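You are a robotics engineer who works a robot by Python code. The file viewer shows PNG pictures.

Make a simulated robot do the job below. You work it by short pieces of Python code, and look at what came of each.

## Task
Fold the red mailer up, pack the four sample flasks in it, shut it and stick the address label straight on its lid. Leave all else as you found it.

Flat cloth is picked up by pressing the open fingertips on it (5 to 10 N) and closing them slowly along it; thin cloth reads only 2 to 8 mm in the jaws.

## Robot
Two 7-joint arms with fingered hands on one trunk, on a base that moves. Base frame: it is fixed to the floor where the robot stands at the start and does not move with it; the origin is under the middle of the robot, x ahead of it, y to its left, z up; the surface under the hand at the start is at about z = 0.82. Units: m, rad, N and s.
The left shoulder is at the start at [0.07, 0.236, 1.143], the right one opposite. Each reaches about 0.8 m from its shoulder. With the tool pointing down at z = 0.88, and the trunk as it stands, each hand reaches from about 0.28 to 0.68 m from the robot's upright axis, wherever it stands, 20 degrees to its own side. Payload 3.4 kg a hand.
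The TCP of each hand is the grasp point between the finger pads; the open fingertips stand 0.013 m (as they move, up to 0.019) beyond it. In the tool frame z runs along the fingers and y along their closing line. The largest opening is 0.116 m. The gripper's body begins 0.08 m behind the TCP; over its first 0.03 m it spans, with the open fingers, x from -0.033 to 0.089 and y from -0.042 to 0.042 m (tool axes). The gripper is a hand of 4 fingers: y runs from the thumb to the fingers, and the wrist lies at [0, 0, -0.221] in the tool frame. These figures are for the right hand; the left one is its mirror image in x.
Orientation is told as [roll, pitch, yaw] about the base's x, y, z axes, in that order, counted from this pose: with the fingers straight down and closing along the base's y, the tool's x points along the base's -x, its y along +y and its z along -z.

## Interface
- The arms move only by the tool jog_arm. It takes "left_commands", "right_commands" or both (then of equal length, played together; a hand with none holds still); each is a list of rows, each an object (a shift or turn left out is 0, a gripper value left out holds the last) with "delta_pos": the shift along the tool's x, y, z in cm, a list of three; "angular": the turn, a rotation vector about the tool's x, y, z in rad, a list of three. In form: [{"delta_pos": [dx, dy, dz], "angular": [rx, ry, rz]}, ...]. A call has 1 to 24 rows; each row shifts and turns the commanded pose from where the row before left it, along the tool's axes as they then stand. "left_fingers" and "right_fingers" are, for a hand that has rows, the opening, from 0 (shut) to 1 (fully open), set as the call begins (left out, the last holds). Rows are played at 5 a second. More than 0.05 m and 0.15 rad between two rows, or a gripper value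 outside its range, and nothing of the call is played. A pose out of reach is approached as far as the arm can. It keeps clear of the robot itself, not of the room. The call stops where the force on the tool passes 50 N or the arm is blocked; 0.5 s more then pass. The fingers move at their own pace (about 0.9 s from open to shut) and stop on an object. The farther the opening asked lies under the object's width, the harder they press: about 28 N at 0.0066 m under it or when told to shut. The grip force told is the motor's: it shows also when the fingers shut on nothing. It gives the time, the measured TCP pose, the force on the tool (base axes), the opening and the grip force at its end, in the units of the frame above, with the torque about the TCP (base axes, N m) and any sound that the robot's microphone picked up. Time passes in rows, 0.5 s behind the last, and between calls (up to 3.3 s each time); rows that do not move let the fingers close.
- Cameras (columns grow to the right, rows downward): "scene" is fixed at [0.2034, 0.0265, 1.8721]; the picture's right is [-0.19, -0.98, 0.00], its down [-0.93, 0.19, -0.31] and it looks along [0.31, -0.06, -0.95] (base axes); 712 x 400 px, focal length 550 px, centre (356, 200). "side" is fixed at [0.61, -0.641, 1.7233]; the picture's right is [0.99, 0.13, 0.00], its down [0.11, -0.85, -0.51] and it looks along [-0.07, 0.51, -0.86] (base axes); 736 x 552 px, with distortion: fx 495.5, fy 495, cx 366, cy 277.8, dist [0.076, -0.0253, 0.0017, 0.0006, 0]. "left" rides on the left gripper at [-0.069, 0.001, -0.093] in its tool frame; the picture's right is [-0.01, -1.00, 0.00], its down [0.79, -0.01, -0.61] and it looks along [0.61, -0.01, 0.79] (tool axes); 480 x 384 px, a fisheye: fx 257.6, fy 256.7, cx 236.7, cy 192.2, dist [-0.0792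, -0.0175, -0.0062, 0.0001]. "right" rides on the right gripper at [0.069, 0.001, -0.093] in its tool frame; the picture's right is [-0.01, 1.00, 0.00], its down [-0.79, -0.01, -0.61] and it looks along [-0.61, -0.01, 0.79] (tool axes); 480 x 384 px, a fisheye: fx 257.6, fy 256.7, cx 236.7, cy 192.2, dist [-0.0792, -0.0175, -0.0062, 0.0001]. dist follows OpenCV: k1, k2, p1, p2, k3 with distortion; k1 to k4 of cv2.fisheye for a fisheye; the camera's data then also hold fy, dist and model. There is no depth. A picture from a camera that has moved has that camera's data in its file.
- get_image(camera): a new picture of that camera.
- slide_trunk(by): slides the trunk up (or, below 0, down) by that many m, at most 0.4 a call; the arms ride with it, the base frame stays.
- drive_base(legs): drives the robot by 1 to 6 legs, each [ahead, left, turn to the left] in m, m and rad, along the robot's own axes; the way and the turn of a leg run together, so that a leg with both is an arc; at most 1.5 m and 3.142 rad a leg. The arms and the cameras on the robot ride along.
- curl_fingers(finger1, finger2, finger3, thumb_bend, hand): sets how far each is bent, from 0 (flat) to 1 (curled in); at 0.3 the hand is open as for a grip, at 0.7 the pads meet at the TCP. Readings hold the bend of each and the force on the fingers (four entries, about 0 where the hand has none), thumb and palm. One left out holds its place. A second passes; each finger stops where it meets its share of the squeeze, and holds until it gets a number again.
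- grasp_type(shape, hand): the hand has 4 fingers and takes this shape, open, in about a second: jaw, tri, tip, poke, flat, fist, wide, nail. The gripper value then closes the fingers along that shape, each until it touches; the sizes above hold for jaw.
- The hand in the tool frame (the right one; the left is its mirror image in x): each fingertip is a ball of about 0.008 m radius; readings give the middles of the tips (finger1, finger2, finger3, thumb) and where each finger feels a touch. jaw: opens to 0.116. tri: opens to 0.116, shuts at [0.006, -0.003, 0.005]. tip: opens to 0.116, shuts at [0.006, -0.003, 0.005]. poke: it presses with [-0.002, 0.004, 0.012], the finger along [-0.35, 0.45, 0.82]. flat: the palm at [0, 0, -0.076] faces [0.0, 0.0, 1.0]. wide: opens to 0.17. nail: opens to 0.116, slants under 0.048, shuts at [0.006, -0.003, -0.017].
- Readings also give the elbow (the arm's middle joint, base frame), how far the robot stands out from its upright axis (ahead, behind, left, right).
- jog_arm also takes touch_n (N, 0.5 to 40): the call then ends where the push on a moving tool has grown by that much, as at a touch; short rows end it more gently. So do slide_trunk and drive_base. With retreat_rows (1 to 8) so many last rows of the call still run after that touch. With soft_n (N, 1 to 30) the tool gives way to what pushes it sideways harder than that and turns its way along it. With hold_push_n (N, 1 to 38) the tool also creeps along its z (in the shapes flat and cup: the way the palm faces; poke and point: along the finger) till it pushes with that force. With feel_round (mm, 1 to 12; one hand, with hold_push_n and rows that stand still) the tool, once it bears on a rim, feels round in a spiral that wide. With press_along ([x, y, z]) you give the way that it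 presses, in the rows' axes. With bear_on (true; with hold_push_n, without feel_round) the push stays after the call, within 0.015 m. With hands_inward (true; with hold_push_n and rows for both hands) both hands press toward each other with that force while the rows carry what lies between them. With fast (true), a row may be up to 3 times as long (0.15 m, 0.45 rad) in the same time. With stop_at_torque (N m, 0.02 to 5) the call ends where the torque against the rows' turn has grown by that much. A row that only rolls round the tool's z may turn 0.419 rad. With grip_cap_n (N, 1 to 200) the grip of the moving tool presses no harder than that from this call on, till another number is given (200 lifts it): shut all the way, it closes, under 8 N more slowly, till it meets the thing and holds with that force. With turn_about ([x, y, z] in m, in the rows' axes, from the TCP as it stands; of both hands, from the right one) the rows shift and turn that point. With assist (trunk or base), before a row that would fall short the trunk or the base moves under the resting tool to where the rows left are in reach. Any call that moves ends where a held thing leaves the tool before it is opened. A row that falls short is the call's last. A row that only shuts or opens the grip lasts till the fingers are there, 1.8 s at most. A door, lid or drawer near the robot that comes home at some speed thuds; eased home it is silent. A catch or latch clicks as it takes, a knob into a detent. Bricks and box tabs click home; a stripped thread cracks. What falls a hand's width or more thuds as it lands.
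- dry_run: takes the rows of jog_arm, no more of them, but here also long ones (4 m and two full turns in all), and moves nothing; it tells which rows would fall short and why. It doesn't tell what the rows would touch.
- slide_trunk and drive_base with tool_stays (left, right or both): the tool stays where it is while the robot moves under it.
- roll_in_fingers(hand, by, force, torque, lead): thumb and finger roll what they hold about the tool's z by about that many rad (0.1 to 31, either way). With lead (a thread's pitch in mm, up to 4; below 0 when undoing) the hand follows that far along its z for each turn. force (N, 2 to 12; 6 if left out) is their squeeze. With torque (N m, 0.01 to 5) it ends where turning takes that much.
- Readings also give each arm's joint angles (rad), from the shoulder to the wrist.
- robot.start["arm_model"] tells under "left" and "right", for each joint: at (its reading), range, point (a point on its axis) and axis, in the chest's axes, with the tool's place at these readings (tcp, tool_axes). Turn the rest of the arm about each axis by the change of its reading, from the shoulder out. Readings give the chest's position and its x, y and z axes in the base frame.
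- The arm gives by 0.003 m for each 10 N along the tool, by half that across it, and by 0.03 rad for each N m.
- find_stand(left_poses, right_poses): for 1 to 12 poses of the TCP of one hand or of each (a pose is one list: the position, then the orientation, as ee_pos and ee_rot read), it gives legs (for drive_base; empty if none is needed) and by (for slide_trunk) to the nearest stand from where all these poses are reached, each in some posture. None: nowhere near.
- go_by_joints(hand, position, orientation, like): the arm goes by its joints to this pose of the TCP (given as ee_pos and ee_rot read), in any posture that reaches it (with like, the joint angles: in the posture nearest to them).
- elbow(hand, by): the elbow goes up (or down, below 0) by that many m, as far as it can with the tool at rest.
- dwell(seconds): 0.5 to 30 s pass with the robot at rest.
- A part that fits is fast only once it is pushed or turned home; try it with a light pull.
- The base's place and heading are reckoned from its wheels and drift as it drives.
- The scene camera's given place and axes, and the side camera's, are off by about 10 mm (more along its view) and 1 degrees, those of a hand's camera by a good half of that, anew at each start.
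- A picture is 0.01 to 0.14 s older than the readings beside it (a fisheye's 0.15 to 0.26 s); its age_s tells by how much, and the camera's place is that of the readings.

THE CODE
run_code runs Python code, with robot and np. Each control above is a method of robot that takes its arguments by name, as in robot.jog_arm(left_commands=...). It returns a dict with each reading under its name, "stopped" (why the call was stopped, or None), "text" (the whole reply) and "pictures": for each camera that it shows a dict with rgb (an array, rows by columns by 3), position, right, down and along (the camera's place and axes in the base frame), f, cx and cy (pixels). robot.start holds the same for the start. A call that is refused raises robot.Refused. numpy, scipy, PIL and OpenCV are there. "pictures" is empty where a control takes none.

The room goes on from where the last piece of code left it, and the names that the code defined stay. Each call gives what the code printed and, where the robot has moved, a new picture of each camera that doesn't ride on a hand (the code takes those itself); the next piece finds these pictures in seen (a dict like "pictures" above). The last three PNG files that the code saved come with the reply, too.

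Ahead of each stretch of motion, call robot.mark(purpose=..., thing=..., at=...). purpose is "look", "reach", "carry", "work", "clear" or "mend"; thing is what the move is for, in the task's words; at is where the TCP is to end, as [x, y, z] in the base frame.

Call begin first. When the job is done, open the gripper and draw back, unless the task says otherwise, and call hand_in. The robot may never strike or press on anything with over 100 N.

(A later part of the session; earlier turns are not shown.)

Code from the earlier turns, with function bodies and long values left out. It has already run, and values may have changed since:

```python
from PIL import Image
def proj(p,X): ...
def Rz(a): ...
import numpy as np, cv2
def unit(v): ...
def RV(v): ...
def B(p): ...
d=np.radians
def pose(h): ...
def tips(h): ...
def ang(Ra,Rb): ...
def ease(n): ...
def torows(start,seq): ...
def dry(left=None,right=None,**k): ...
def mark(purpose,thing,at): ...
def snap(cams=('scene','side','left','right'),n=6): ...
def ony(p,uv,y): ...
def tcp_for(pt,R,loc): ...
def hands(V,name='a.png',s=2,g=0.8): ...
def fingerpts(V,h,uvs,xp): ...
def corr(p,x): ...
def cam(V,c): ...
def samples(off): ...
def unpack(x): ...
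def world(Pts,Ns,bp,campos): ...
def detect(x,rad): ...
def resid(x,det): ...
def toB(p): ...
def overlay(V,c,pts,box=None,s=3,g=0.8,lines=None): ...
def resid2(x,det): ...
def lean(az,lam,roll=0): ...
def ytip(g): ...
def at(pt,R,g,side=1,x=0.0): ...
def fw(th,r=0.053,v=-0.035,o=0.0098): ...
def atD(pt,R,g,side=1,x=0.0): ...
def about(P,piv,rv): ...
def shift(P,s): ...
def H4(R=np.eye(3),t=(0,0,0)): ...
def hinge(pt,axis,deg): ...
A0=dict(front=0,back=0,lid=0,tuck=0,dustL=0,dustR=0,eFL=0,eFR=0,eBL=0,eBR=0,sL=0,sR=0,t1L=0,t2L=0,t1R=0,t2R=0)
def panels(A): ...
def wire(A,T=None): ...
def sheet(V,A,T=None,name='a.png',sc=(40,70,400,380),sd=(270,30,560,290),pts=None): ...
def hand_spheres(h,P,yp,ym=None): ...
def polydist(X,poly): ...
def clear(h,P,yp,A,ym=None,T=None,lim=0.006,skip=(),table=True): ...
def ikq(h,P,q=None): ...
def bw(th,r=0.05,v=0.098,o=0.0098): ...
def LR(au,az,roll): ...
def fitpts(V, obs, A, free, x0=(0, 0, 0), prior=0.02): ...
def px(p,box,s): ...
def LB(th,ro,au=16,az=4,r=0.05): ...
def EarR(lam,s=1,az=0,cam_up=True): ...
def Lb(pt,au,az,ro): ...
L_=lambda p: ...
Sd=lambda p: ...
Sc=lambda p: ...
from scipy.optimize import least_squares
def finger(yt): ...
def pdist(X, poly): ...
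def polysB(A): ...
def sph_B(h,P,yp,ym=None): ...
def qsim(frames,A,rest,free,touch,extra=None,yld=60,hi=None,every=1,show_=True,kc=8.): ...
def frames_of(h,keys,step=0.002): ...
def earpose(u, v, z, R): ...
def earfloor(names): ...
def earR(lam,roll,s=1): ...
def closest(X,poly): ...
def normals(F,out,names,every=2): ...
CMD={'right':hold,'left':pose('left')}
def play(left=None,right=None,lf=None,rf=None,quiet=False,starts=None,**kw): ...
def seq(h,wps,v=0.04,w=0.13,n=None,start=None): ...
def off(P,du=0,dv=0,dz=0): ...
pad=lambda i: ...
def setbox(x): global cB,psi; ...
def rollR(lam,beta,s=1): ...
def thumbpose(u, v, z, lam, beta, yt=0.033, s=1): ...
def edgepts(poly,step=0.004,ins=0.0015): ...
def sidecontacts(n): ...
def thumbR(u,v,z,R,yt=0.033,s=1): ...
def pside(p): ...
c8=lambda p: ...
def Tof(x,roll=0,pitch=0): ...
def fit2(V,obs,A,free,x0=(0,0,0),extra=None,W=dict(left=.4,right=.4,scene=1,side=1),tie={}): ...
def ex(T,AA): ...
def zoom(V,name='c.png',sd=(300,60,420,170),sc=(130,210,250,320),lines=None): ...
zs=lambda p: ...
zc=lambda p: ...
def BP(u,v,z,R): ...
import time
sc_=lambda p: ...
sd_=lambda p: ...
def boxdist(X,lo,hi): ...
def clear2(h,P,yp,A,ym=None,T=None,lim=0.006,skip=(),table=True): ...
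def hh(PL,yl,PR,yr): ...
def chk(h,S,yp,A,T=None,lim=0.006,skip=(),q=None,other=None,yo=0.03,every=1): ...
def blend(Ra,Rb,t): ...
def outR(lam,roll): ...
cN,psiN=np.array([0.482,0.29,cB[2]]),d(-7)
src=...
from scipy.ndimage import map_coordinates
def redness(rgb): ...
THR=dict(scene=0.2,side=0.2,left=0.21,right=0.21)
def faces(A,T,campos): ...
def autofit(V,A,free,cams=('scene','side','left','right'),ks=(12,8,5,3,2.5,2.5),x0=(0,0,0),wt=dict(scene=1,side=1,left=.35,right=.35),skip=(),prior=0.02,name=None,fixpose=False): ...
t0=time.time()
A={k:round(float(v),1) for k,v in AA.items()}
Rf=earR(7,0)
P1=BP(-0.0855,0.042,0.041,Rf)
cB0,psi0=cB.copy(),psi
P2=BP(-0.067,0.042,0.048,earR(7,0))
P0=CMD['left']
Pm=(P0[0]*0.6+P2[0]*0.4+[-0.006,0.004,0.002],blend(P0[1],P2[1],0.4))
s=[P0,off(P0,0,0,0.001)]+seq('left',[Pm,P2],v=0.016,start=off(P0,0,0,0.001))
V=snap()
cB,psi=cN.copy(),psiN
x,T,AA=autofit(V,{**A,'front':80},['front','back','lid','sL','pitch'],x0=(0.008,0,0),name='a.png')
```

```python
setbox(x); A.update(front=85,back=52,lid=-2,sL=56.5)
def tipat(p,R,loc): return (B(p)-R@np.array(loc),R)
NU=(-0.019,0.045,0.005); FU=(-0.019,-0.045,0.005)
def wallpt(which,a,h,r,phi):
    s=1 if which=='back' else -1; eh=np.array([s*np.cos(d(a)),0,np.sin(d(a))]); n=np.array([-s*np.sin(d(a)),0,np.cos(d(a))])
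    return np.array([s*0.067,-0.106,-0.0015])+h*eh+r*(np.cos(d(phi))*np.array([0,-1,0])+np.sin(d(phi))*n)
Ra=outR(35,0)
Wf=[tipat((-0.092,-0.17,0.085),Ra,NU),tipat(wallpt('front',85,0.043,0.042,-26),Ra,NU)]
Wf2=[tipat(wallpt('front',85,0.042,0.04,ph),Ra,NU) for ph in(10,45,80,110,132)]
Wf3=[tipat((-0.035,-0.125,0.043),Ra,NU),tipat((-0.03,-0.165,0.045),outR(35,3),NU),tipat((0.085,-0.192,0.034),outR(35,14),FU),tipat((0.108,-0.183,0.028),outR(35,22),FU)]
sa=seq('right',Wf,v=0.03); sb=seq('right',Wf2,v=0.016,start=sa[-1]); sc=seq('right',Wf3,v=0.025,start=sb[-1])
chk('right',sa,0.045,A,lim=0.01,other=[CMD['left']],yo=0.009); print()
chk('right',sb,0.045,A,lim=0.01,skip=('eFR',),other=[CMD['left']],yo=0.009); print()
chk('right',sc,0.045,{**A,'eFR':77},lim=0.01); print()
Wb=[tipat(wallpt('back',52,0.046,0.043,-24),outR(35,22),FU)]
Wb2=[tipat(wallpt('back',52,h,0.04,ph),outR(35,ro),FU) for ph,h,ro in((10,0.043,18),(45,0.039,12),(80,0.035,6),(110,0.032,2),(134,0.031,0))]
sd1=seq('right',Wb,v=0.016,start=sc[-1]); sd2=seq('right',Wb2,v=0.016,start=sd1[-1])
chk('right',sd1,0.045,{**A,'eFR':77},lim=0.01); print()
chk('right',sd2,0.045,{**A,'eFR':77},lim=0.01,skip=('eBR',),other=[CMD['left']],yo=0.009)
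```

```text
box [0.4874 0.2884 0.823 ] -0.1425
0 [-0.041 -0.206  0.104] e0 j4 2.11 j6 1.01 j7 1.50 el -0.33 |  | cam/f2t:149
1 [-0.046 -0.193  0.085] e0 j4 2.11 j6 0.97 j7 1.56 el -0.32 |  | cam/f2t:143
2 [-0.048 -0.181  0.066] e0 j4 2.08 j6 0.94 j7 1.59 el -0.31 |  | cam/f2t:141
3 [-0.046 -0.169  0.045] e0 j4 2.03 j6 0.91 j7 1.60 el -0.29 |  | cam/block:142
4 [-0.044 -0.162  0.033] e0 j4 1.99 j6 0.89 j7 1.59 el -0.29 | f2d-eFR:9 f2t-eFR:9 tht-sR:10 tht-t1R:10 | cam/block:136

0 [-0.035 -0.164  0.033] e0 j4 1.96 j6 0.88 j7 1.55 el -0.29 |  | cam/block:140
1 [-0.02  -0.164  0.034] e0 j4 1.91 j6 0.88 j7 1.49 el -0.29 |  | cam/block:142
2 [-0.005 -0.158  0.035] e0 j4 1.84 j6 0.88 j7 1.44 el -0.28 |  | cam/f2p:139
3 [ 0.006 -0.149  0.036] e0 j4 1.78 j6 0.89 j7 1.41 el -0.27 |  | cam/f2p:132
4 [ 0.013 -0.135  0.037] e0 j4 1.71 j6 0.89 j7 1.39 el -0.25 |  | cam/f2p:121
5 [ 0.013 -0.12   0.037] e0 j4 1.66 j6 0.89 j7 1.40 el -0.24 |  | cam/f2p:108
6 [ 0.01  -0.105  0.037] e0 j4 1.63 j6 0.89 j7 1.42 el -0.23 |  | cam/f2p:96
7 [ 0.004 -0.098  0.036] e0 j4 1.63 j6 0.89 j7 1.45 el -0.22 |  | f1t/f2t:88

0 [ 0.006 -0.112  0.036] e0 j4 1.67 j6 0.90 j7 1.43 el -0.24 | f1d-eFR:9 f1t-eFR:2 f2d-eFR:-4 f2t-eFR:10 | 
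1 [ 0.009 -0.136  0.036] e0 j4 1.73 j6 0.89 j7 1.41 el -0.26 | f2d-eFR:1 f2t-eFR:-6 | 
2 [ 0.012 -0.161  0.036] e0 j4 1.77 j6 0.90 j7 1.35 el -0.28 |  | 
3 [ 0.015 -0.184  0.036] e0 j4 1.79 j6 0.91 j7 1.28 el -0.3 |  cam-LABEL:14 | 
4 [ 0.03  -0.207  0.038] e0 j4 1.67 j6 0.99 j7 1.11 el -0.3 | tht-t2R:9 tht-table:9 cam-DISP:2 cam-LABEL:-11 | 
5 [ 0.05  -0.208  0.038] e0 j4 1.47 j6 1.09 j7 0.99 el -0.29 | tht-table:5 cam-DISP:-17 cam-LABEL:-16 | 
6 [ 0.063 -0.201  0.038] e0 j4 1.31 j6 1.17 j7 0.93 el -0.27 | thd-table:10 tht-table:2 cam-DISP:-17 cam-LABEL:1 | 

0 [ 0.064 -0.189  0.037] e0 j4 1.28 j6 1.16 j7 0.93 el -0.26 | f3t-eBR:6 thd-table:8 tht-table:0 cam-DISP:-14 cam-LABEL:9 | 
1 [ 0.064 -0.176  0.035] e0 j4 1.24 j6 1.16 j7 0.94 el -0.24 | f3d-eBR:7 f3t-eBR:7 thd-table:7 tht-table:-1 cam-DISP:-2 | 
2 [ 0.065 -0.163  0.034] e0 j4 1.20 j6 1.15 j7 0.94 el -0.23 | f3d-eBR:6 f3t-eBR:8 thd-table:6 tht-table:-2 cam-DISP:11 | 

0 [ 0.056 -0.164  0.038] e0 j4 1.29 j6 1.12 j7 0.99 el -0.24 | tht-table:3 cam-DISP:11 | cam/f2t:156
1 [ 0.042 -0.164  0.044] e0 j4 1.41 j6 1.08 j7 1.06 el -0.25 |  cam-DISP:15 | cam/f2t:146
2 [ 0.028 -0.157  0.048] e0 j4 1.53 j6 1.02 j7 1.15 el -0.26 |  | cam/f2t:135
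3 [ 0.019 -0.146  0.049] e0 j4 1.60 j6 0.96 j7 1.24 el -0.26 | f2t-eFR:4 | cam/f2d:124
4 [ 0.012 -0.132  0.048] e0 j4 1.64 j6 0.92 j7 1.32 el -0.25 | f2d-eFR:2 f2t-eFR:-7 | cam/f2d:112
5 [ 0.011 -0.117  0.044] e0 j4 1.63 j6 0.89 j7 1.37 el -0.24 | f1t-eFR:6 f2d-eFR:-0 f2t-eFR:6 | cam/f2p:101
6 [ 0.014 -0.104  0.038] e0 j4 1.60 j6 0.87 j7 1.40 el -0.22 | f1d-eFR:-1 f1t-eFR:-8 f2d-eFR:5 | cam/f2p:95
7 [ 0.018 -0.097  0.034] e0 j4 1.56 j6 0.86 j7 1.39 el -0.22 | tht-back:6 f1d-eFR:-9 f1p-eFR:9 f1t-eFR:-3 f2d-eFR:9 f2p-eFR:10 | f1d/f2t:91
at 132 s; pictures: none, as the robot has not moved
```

```python
Ra=outR(24,0)
Wf=[tipat((-0.094,-0.168,0.085),outR(29,0),NU),tipat(wallpt('front',85,0.038,0.043,-27),Ra,NU)]
Wf2=[tipat(wallpt('front',85,0.038,0.04,ph),Ra,NU) for ph in(10,45,80,110,132)]
Wf3=[tipat((-0.036,-0.125,0.04),Ra,NU),tipat((-0.03,-0.16,0.048),outR(22,5),NU),tipat((0.088,-0.183,0.047),outR(19,20),FU),tipat((0.112,-0.178,0.04),outR(18,30),FU)]
sa=seq('right',Wf,v=0.03); sb=seq('right',Wf2,v=0.016,start=sa[-1]); sc=seq('right',Wf3,v=0.025,start=sb[-1])
chk('right',sa,0.045,A,lim=0.01,other=[CMD['left']],yo=0.009); print()
chk('right',sb,0.045,A,lim=0.01,skip=('eFR',),other=[CMD['left']],yo=0.009); print()
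chk('right',sc,0.045,{**A,'eFR':77},lim=0.01); print()
Wb=[tipat(wallpt('back',52,0.044,0.044,-22),outR(18,32),FU)]
Wb2=[tipat(wallpt('back',52,h,0.04,ph),outR(la,ro),FU) for ph,h,ro,la in((10,0.041,27,18),(45,0.037,19,19),(80,0.034,10,20),(110,0.031,4,21),(134,0.03,0,22))]
sd1=seq('right',Wb,v=0.016,start=sc[-1]); sd2=seq('right',Wb2,v=0.016,start=sd1[-1])
chk('right',sd1,0.045,{**A,'eFR':77},lim=0.01); print()
chk('right',sd2,0.045,{**A,'eFR':77},lim=0.01,skip=('eBR',),other=[CMD['left']],yo=0.009)
```

```text
0 [-0.042 -0.205  0.104] e0 j4 2.10 j6 1.04 j7 1.52 el -0.32 |  | cam/f2t:148
1 [-0.048 -0.191  0.086] e0 j4 2.08 j6 1.06 j7 1.61 el -0.3 |  | cam/f2t:141
2 [-0.05  -0.179  0.067] e0 j4 2.03 j6 1.07 j7 1.64 el -0.28 |  | cam/block:139
3 [-0.048 -0.169  0.045] e0 j4 1.96 j6 1.08 j7 1.65 el -0.27 |  | cam/block:124
4 [-0.045 -0.164  0.031] e0 j4 1.91 j6 1.08 j7 1.64 el -0.26 |  | cam/block:118

0 [-0.035 -0.165  0.032] e0 j4 1.88 j6 1.07 j7 1.61 el -0.26 |  | cam/block:122
1 [-0.02  -0.165  0.034] e0 j4 1.83 j6 1.07 j7 1.56 el -0.26 |  | cam/block:124
2 [-0.006 -0.16   0.035] e0 j4 1.76 j6 1.08 j7 1.50 el -0.25 |  | cam/block:124
3 [ 0.006 -0.15   0.036] e0 j4 1.69 j6 1.08 j7 1.47 el -0.24 |  | cam/block:120
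4 [ 0.014 -0.136  0.037] e0 j4 1.62 j6 1.08 j7 1.44 el -0.22 |  | cam/block:112
5 [ 0.013 -0.121  0.037] e0 j4 1.56 j6 1.08 j7 1.45 el -0.21 |  | cam/block:99
6 [ 0.01  -0.106  0.036] e0 j4 1.52 j6 1.08 j7 1.46 el -0.19 |  | cam/block:86
7 [ 0.004 -0.099  0.036] e0 j4 1.52 j6 1.08 j7 1.48 el -0.19 |  | cam/block:77

0 [ 0.005 -0.112  0.036] e0 j4 1.56 j6 1.08 j7 1.48 el -0.2 | f1d-eFR:10 f1t-eFR:5 f2d-eFR:-1 f2p-eFR:10 | 
1 [ 0.008 -0.135  0.036] e0 j4 1.64 j6 1.08 j7 1.47 el -0.22 | f2d-eFR:-3 f2t-eFR:-7 | 
2 [ 0.011 -0.159  0.038] e0 j4 1.66 j6 1.11 j7 1.42 el -0.24 |  | 
3 [ 0.015 -0.18   0.042] e0 j4 1.65 j6 1.16 j7 1.36 el -0.25 |  | 
4 [ 0.026 -0.195  0.052] e0 j4 1.54 j6 1.25 j7 1.24 el -0.25 |  | 
5 [ 0.043 -0.203  0.06 ] e0 j4 1.34 j6 1.37 j7 1.12 el -0.24 |  | 
6 [ 0.06  -0.2    0.061] e0 j4 1.07 j6 1.49 j7 1.00 el -0.21 | f3t-eBR:7 | 
7 [ 0.072 -0.198  0.061] e0 j4 0.84 j6 1.57 j7 0.91 el -0.18 |  | 

0 [ 0.071 -0.187  0.056] e0 j4 0.78 j6 1.56 j7 0.89 el -0.17 | f3t-eBR:5 | 
1 [ 0.069 -0.177  0.05 ] e0 j4 0.70 j6 1.57 j7 0.87 el -0.15 | f3d-eBR:8 f3t-eBR:5 | 
2 [ 0.068 -0.166  0.045] e0 j4 0.61 j6 1.58 j7 0.84 el -0.13 | f3d-eBR:7 f3t-eBR:7 tht-table:6 | 

0 [ 0.059 -0.167  0.049] e0 j4 0.80 j6 1.52 j7 0.93 el -0.16 |  | cam/f2t:152
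1 [ 0.044 -0.165  0.054] e0 j4 1.01 j6 1.45 j7 1.03 el -0.18 |  | cam/f2d:142
2 [ 0.03  -0.158  0.058] e0 j4 1.21 j6 1.35 j7 1.14 el -0.2 |  | cam/f2d:129
3 [ 0.019 -0.147  0.058] e0 j4 1.34 j6 1.27 j7 1.23 el -0.2 |  | cam/f2p:114
4 [ 0.012 -0.133  0.056] e0 j4 1.42 j6 1.19 j7 1.32 el -0.2 | f2d-eFR:7 f2t-eFR:-3 | cam/f2p:99
5 [ 0.011 -0.118  0.05 ] e0 j4 1.44 j6 1.14 j7 1.38 el -0.19 | f1t-eFR:10 f2d-eFR:4 f2t-eFR:7 | cam/f2p:89
6 [ 0.013 -0.105  0.043] e0 j4 1.45 j6 1.08 j7 1.42 el -0.18 | f1d-eFR:0 f1t-eFR:-4 | cam/f2p:84
7 [ 0.018 -0.098  0.037] e0 j4 1.43 j6 1.06 j7 1.43 el -0.18 | f1d-eFR:-8 f1p-eFR:8 f1t-eFR:-7 | cam/block:83
at 132 s; pictures: none, as the robot has not moved
```

```python
def about(P,pt,axis,deg):
    Rr=RV(unit(Rz(psi)@np.array(axis,float))*d(deg)); c=B(pt); return (c+Rr@(P[0]-c),Rr@P[1])
L0=CMD['left']
sl=[off(L0,0,0,-0.002),off(L0,0,0,-0.004)]+[off(about(L0,(-0.067,0,-0.0015),(0,1,0),a),0,0,-0.0048) for a in(1.7,3.4,5)]
mark('reach','red mailer (front right ear)',sa[-1][0])
r=play(left=sl,right=sa,rf=0.638)
V=snap(); x,T,AA=autofit(V,A,['front','back','lid','sL','eFR','eBR'],ks=(6,4,3,2.5),name='a.png')
```

```text
5 rows
t 134.0 stopped None base [0.0315, 0.0673, -0.003] chest [0.0337, 0.07, 1.1378]
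  left pos [0.4267, 0.3387, 0.8686] rot [-0.089, -0.118, -1.684] F [0.2, 0.6, 2.8] M [-0.03, -0.06, -0.02] gap 0.001 gf 26.0 ff [25.2, 24.2, 24.1, 0.0, 24.9, 0.0]
     q [1.712, 1.232, -1.888, 2.028, -1.463, 1.382, -2.496] elbow [0.2161, 0.5548, 1.1477]
  right pos [0.4207, 0.1326, 0.8544] rot [-0.002, -0.419, 1.437] F [0.3, -0.4, 0.4] M [0.02, -0.02, -0.01] gap 0.0743 gf 0.0 ff [0.0, 0.0, 0.1, 0.0, 0.1, 0.1]
     q [1.388, 0.433, -1.649, 1.915, -1.812, 1.065, 1.641] elbow [0.3584, -0.256, 1.0897]
  > left_touch: [[-0.0184, 0.0018, 0.0042], [0.019, 0.0029, 0.0053], [0.0178, -0.001, 0.0038], [-0.0185, -0.0018, 0.0025]]
  > left joints allow a turn about the tool's z of: [0.524, -5.411]
  > right joints allow a turn about the tool's z of: [1.396, -4.538]
pose [-0.0002  0.0001  0.0028] {'front': 89.2, 'back': 53.2, 'lid': -2.1, 'sL': 56.2, 'eFR': -3.3, 'eBR': -4.7} n 930 med 0.33
at 134 s; pictures: scene, side, a.png, h_a.png
```

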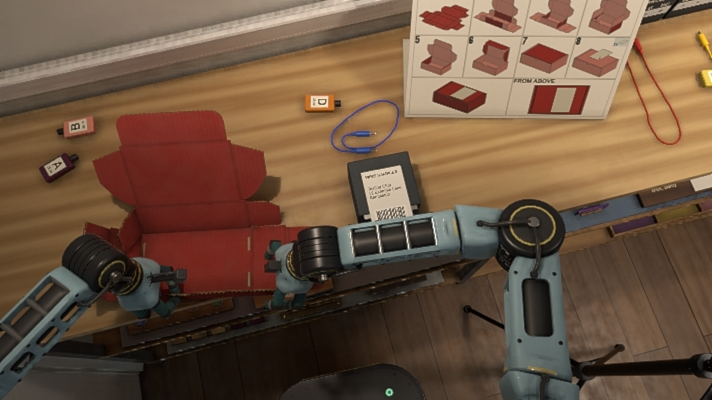

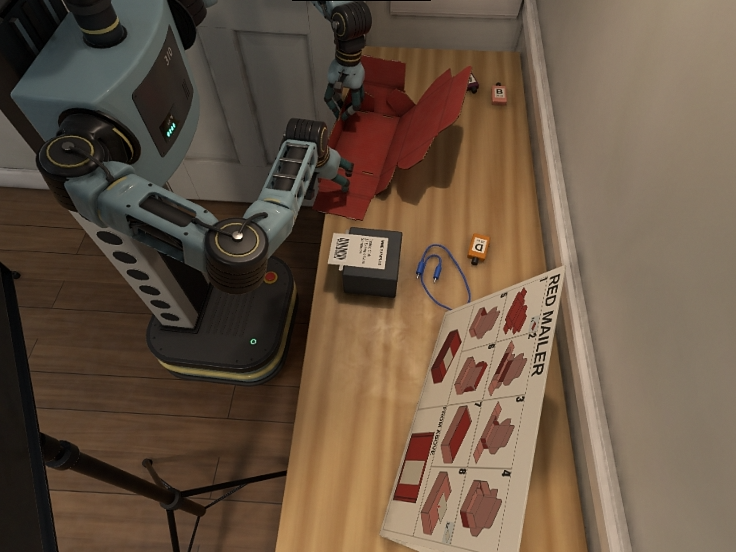

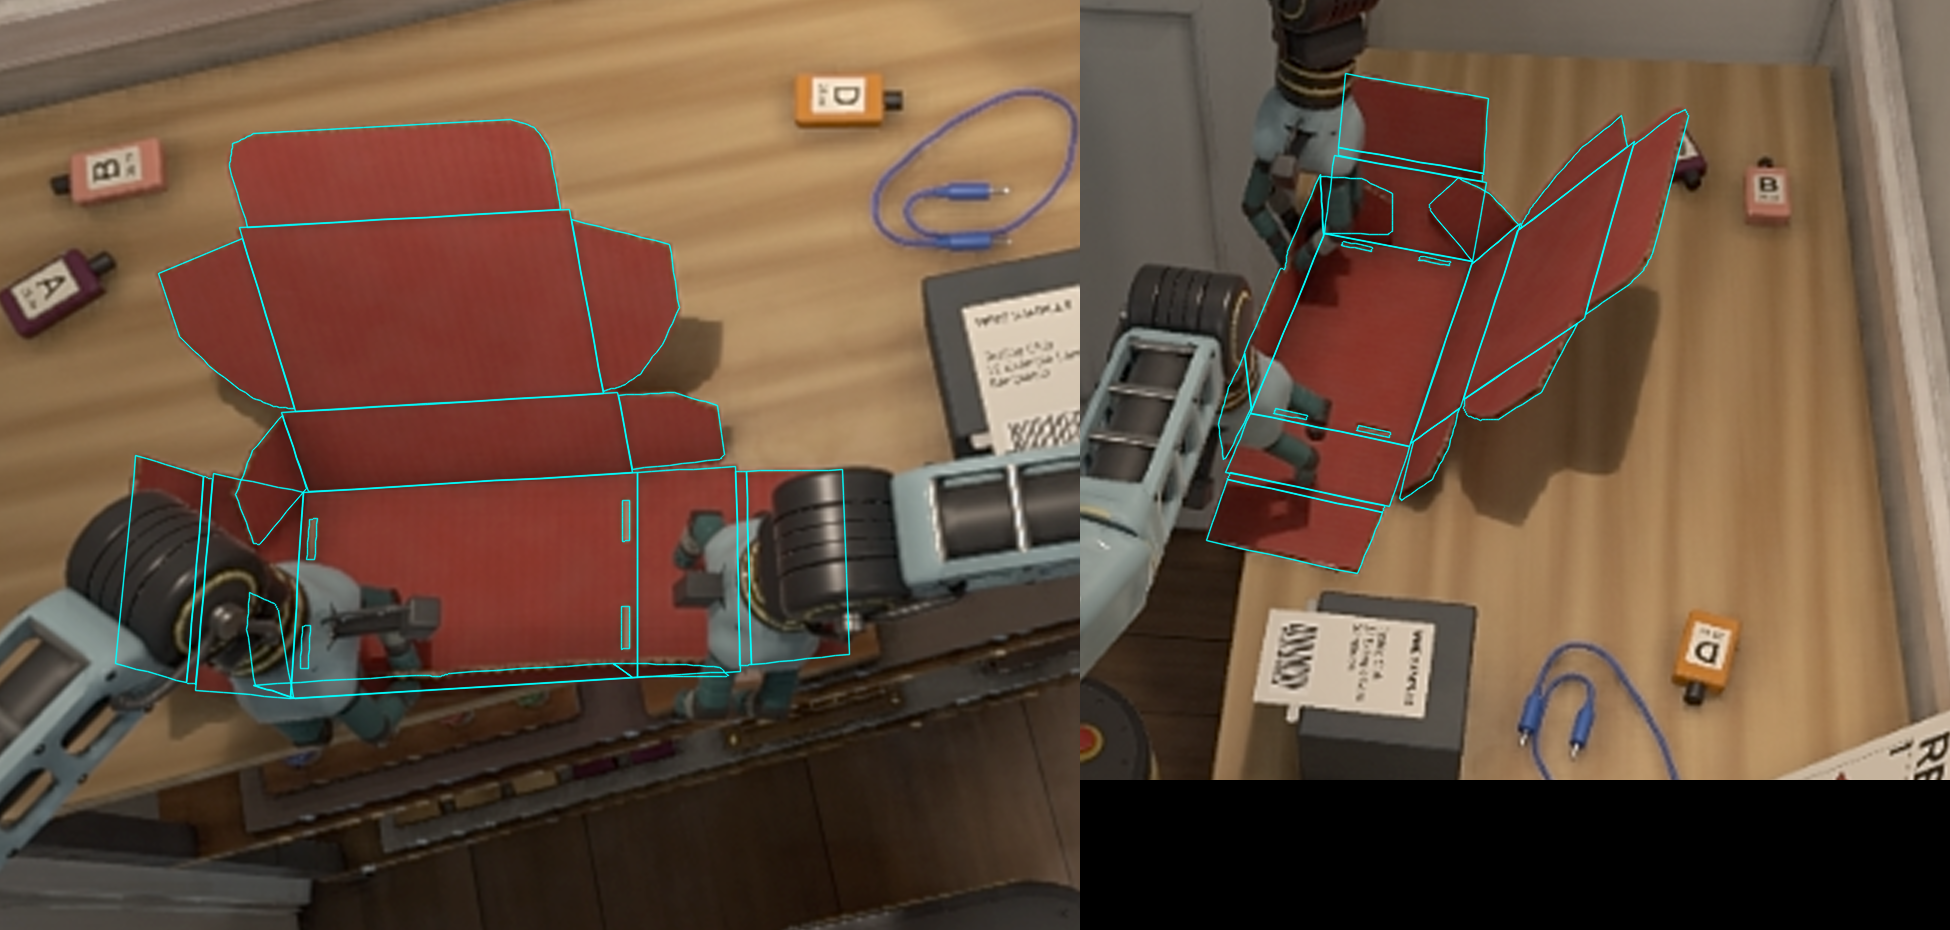

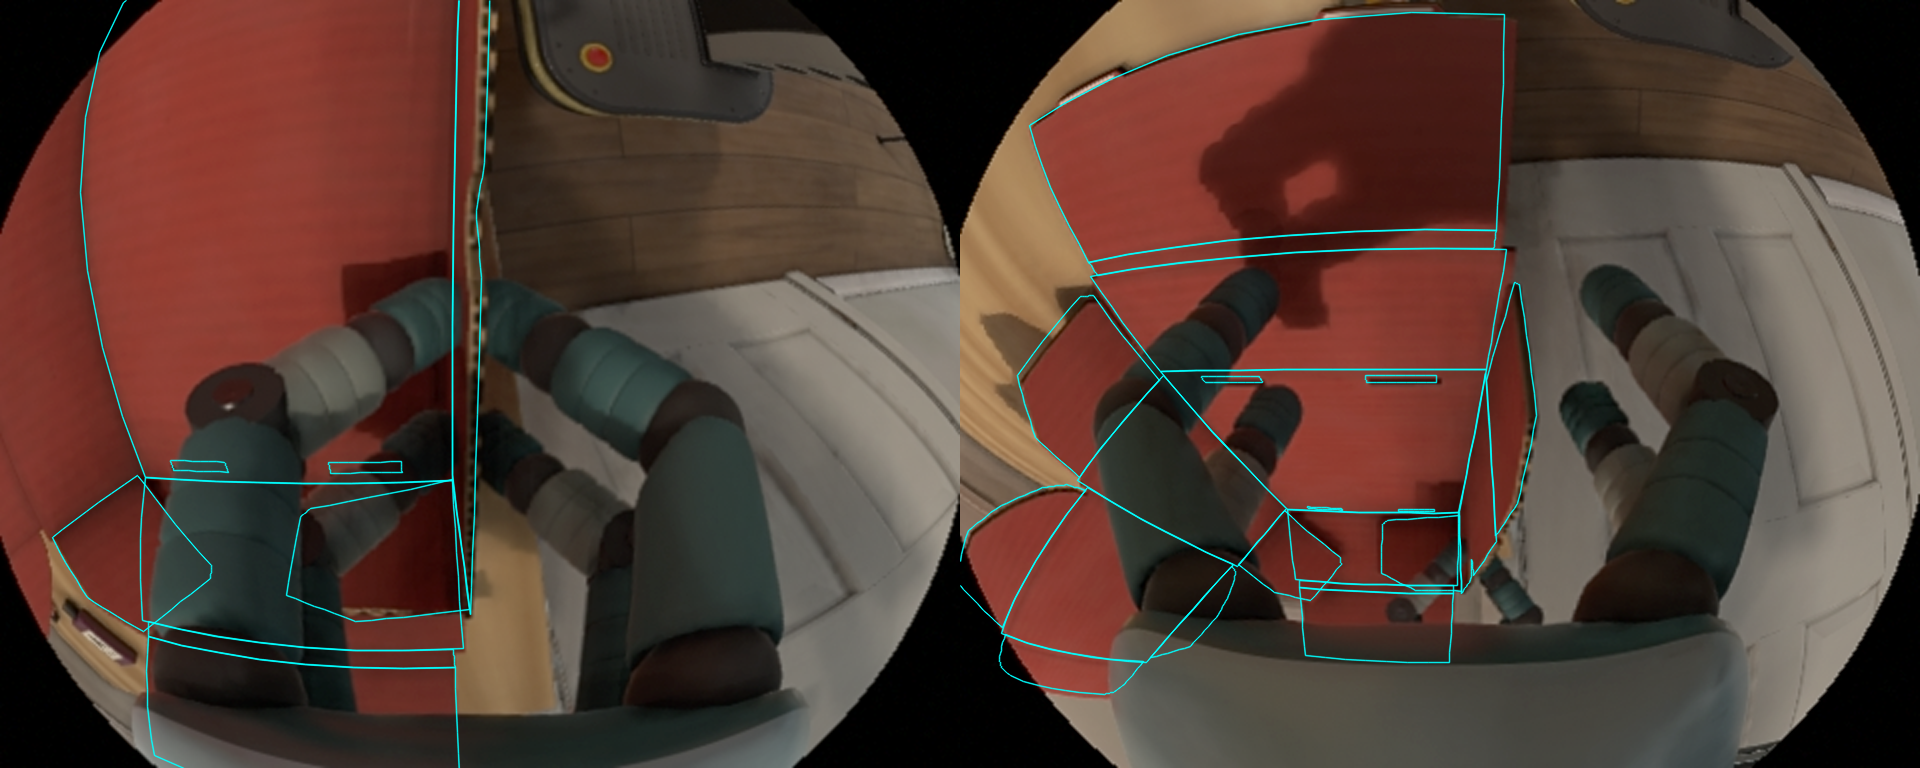

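```python
setbox(x); A.update(front=89,back=53)
Wf2=[tipat(wallpt('front',89,0.038,0.04,ph),Ra,NU) for ph in(10,45,80,110,133)]
Wf3=[tipat((-0.034,-0.125,0.04),Ra,NU),tipat((-0.028,-0.16,0.048),outR(22,4),NU),tipat((0.088,-0.185,0.046),outR(19,17),FU),tipat((0.114,-0.18,0.04),outR(19,24),FU)]
sb=seq('right',Wf2,v=0.014); sc=seq('right',Wf3,v=0.025,start=sb[-1])
chk('right',sc,0.045,{**A,'eFR':77},lim=0.01)
mark('work','red mailer (front right ear)',sb[-1][0])
L1=off(CMD['left'],0,0,-0.003)
r=play(left=[L1],right=[CMD['right']]+sb)
V=snap(); x,T,AA=autofit(V,{**A,'eFR':145},['front','back','lid','sL','eFR','eBR'],ks=(6,4,3,2.5),name='a.png')
```

```text
box [0.4872 0.2886 0.823 ] -0.1398
0 [ 0.008 -0.113  0.034] e0 j4 1.56 j6 1.07 j7 1.47 el -0.2 | f1t-eFR:6 f2d-eFR:-2 f2p-eFR:10 f2t-eFR:9 | 
1 [ 0.01  -0.138  0.036] e0 j4 1.64 j6 1.08 j7 1.46 el -0.22 | f2d-eFR:-0 f2t-eFR:-5 | 
2 [ 0.014 -0.163  0.039] e0 j4 1.66 j6 1.11 j7 1.40 el -0.24 |  | 
3 [ 0.019 -0.185  0.045] e0 j4 1.64 j6 1.17 j7 1.32 el -0.25 |  | 
4 [ 0.035 -0.203  0.055] e0 j4 1.48 j6 1.29 j7 1.19 el -0.25 |  | 
5 [ 0.056 -0.203  0.057] e0 j4 1.23 j6 1.40 j7 1.06 el -0.23 | f3t-eBR:9 | 
6 [ 0.072 -0.2    0.056] e0 j4 1.02 j6 1.47 j7 0.96 el -0.2 |  | 
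10 rows
t 136.6 stopped None base [0.0316, 0.0673, -0.003] chest [0.0332, 0.0696, 1.1378]
  left pos [0.4268, 0.3386, 0.8683] rot [-0.087, -0.118, -1.684] F [0.3, -0.1, 9.4] M [-0.01, -0.04, 0.06] gap 0.0016 gf 26.4 ff [26.3, 24.6, 25.5, 0.0, 25.2, 0.1]
     q [1.71, 1.232, -1.887, 2.028, -1.464, 1.379, -2.496] elbow [0.2161, 0.5548, 1.1477]
  right pos [0.479, 0.191, 0.8557] rot [0.003, -0.425, 1.431] F [0.8, -0.1, -0.3] M [0.01, 0.05, -0.03] gap 0.0735 gf 0.0 ff [0.0, 1.1, 0.0, 0.0, 0.0, 0.1]
     q [1.381, 0.182, -1.6, 1.513, -1.71, 1.075, 1.466] elbow [0.3698, -0.1897, 1.0849]
  > left_touch: [[-0.0179, 0.0005, 0.0047], [0.0193, 0.0025, 0.0039], [0.0178, -0.0016, 0.0025], [-0.0195, -0.002, 0.0038]]
  > right_touch: [-, [-0.0229, 0.0499, 0.0073], -, -]
  > left joints allow a turn about the tool's z of: [0.524, -5.411]
  > right joints allow a turn about the tool's z of: [1.571, -4.363]
pose [0.0005 0.0002 0.0066] {'front': 89.0, 'back': 53.1, 'lid': -2.0, 'sL': 56.3, 'eFR': 150.1, 'eBR': -6.9} n 805 med 0.33
at 137 s; pictures: scene, side, a.png, h_a.png
```

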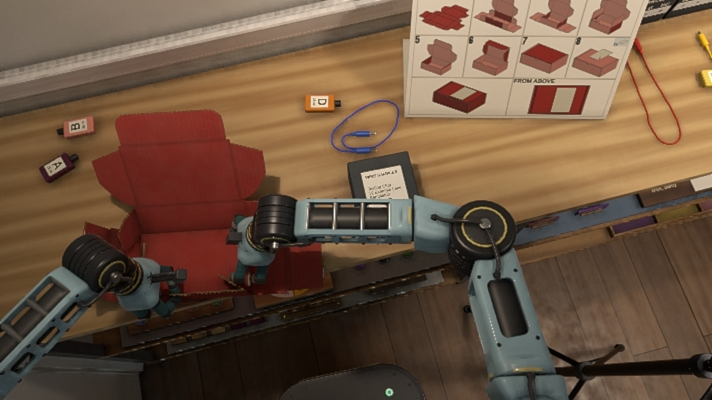

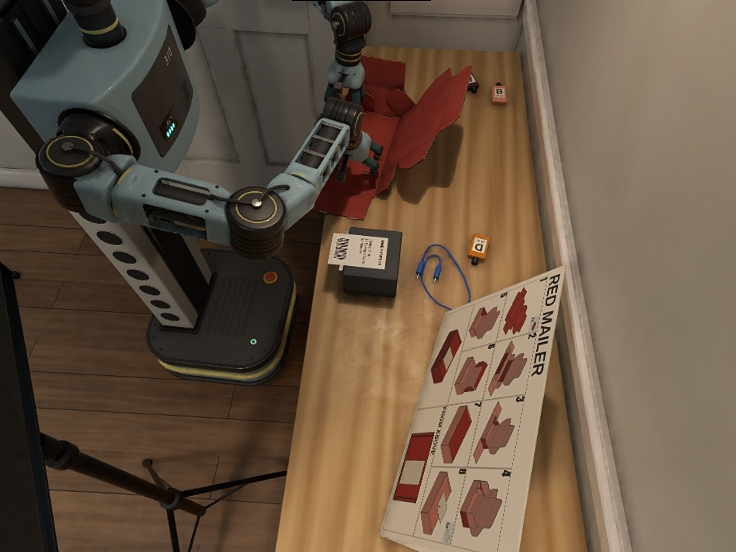

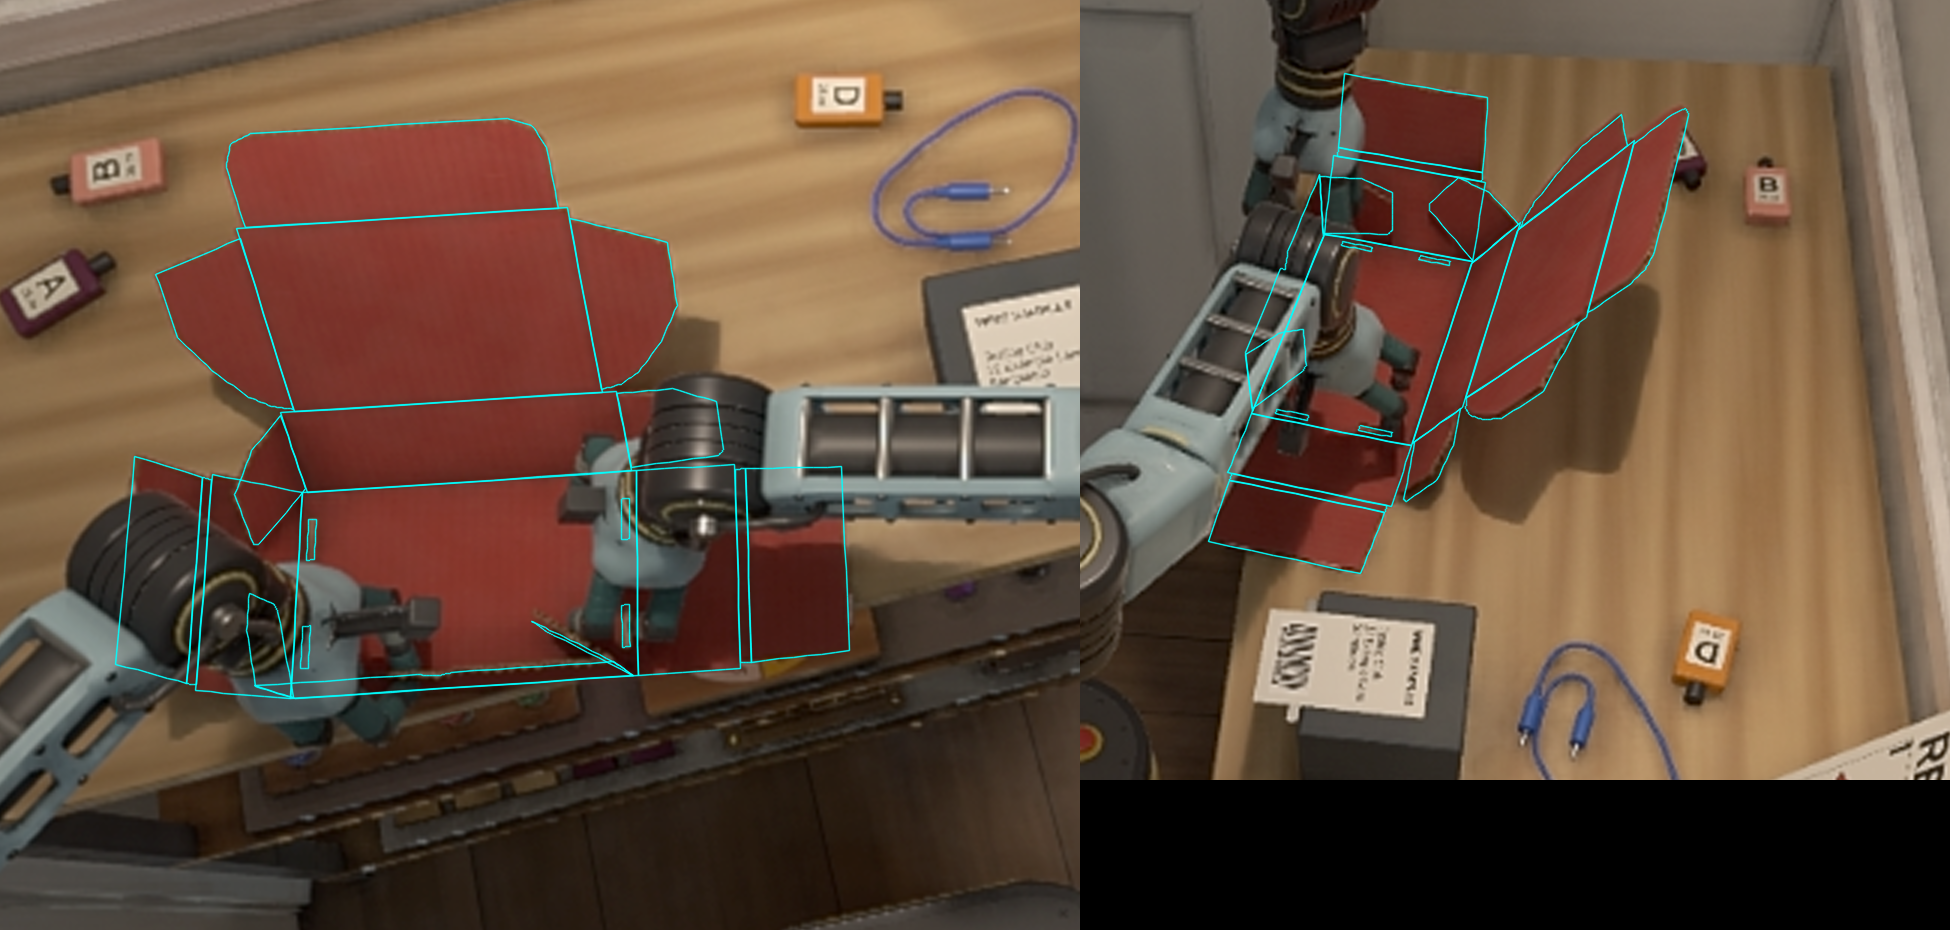

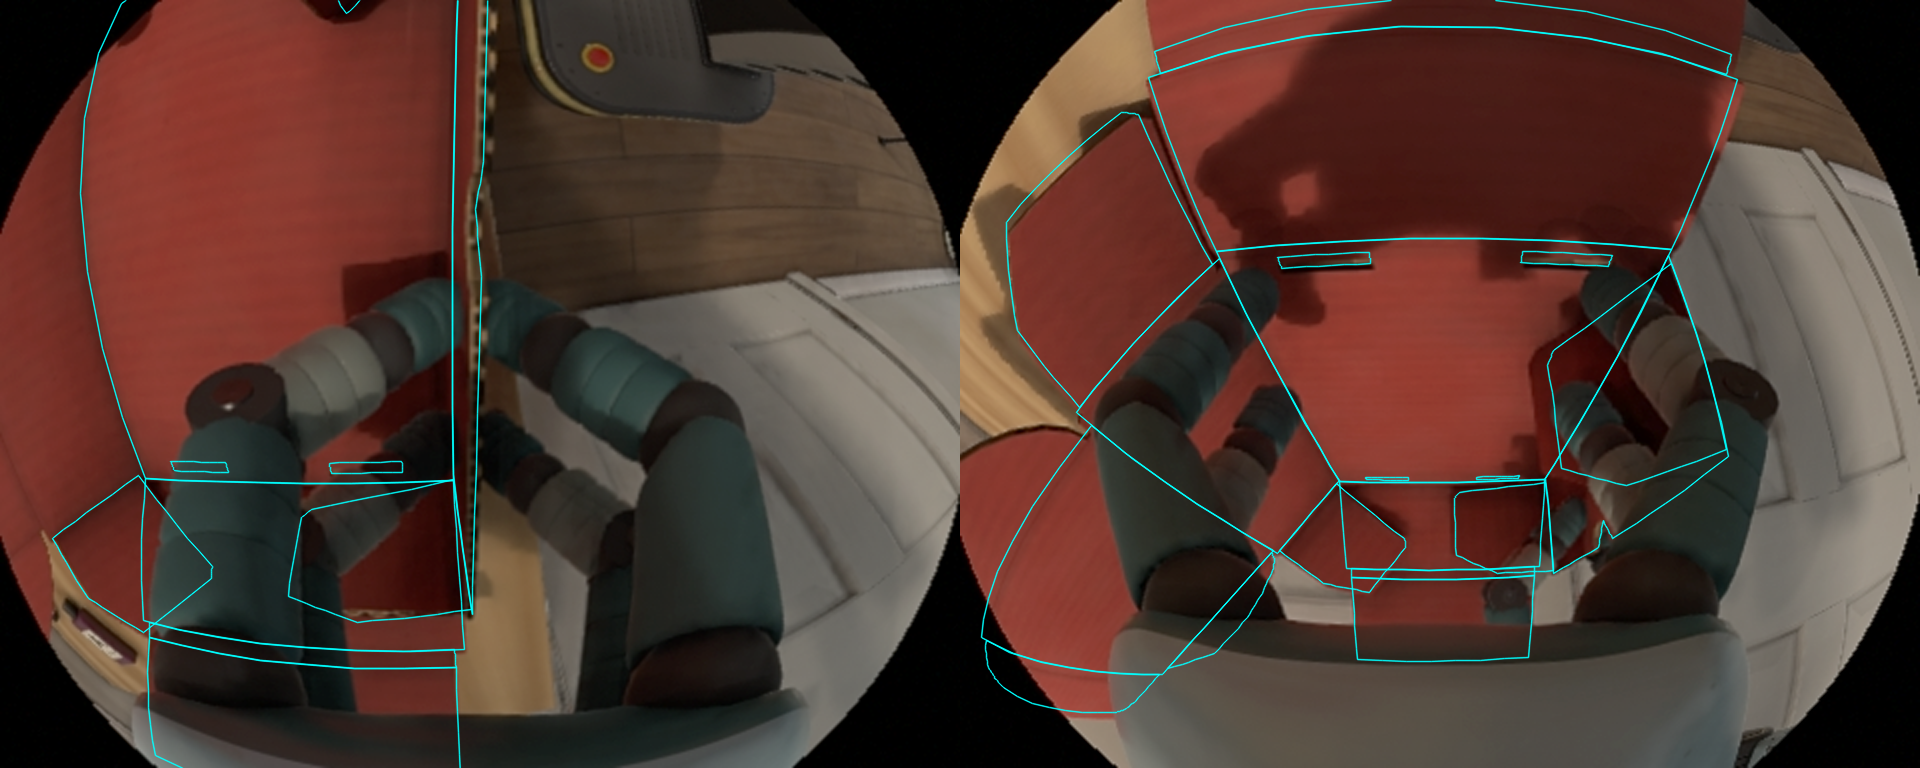

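```python
setbox(x); A.update(eFR=77,eBR=-5)
Wf3=[tipat((-0.034,-0.125,0.04),Ra,NU),tipat((-0.028,-0.16,0.048),outR(22,4),NU),tipat((0.088,-0.188,0.046),outR(19,17),FU),tipat((0.116,-0.178,0.036),outR(18,25),FU),tipat(wallpt('back',53,0.044,0.045,-27),outR(18,27),FU)]
sc=seq('right',Wf3,v=0.02)
chk('right',sc,0.045,A,lim=0.01)
r=robot.dry_run(right_commands=torows(CMD['right'],sc)); print(r['text'][:300])
```

```text
box [0.4878 0.2887 0.823 ] -0.1331
0 [ 0.006 -0.11   0.034] e0 j4 1.54 j6 1.08 j7 1.46 el -0.2 | f1d-eFR:7 f1t-eFR:2 f2d-eFR:1 f2p-eFR:10 | 
1 [ 0.009 -0.128  0.035] e0 j4 1.60 j6 1.08 j7 1.46 el -0.22 | f2d-eFR:-10 f2t-eFR:-5 | 
2 [ 0.011 -0.147  0.037] e0 j4 1.65 j6 1.09 j7 1.44 el -0.23 | f2d-eFR:8 f2t-eFR:3 | 
3 [ 0.014 -0.166  0.04 ] e0 j4 1.65 j6 1.12 j7 1.39 el -0.24 |  | 
4 [ 0.018 -0.183  0.043] e0 j4 1.64 j6 1.17 j7 1.32 el -0.25 |  | 
5 [ 0.029 -0.2    0.052] e0 j4 1.53 j6 1.26 j7 1.22 el -0.25 |  | 
6 [ 0.044 -0.208  0.057] e0 j4 1.36 j6 1.36 j7 1.11 el -0.24 |  | 
7 [ 0.065 -0.203  0.056] e0 j4 1.11 j6 1.45 j7 0.99 el -0.21 |  | 
8 [ 0.074 -0.195  0.052] e0 j4 0.90 j6 1.52 j7 0.91 el -0.18 | f3t-eBR:10 | 
9 [ 0.072 -0.179  0.046] e0 j4 0.80 j6 1.52 j7 0.89 el -0.16 | f3d-eBR:9 f3t-eBR:5 | 
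10 [ 0.069 -0.166  0.04 ] e0 j4 0.72 j6 1.52 j7 0.87 el -0.14 | f3d-eBR:6 f3t-eBR:7 tht-table:5 | 
every row is in reach
right fingertips at the last pose, as now bent (base frame): [[0.487, 0.106, 0.872], [0.5, 0.14, 0.882], [0.577, 0.13, 0.842], [0.567, 0.095, 0.831]]
at 137 s; pictures: scene, side
```

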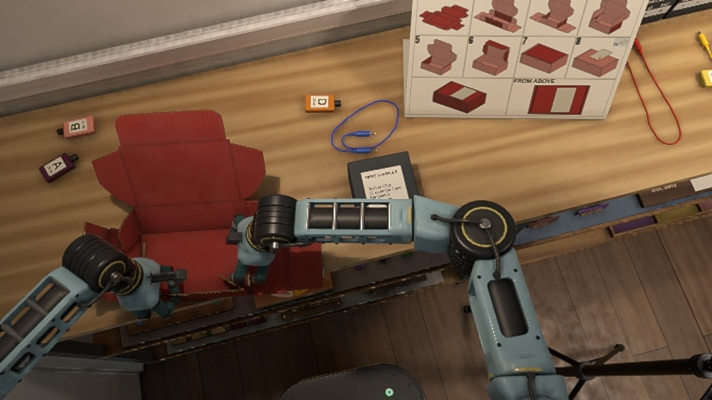

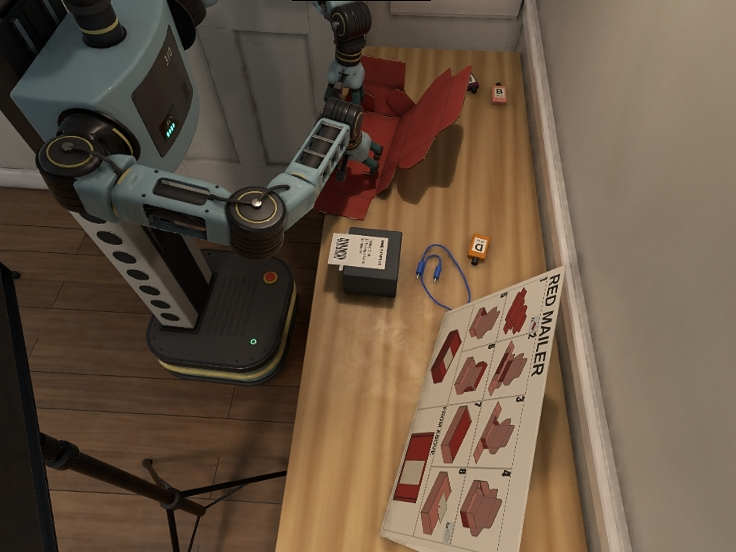

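```python
Wf3[-1]=tipat(wallpt('back',53,0.046,0.045,-27),outR(18,27),FU)
sc=seq('right',Wf3,v=0.02)
mark('reach','red mailer (back right ear)',sc[-1][0])
r=play(right=sc)
V=snap(); x,T,AA=autofit(V,A,['front','back','lid','sL','eFR','eBR'],ks=(6,4,3,2.5),name='a.png'); print(toB(tips('right')).round(4))
```

```text
11 rows
t 139.4 stopped None base [0.0315, 0.0673, -0.003] chest [0.0334, 0.0697, 1.1378]
  right pos [0.5354, 0.1164, 0.8649] rot [0.501, -0.312, 1.281] F [0.8, 0.1, 0.2] M [0.01, 0.01, 0.02] gap 0.0741 gf 0.1 ff [0.0, 0.1, 0.0, 0.0, 0.0, 0.0]
     q [1.358, 0.024, -1.463, 0.73, -1.208, 1.529, 0.873] elbow [0.366, -0.1454, 1.0832]
  > left_touch: [[-0.0182, 0.0004, 0.0041], [0.0196, 0.002, 0.0039], [0.0178, -0.0003, 0.0024], [-0.0191, -0.0028, 0.0033]]
  > right joints allow a turn about the tool's z of: [2.094, -3.84]
pose [ 0.0003 -0.0001  0.0009] {'front': 88.6, 'back': 53.2, 'lid': -2.0, 'sL': 56.2, 'eFR': 128.8, 'eBR': -0.5} n 858 med 0.25
[[ 0.0247 -0.1813  0.0521]
 [ 0.0316 -0.1454  0.0646]
 [ 0.1109 -0.1442  0.0232]
 [ 0.105  -0.1803  0.0116]]
at 139 s; pictures: scene, side, a.png, h_a.png
```

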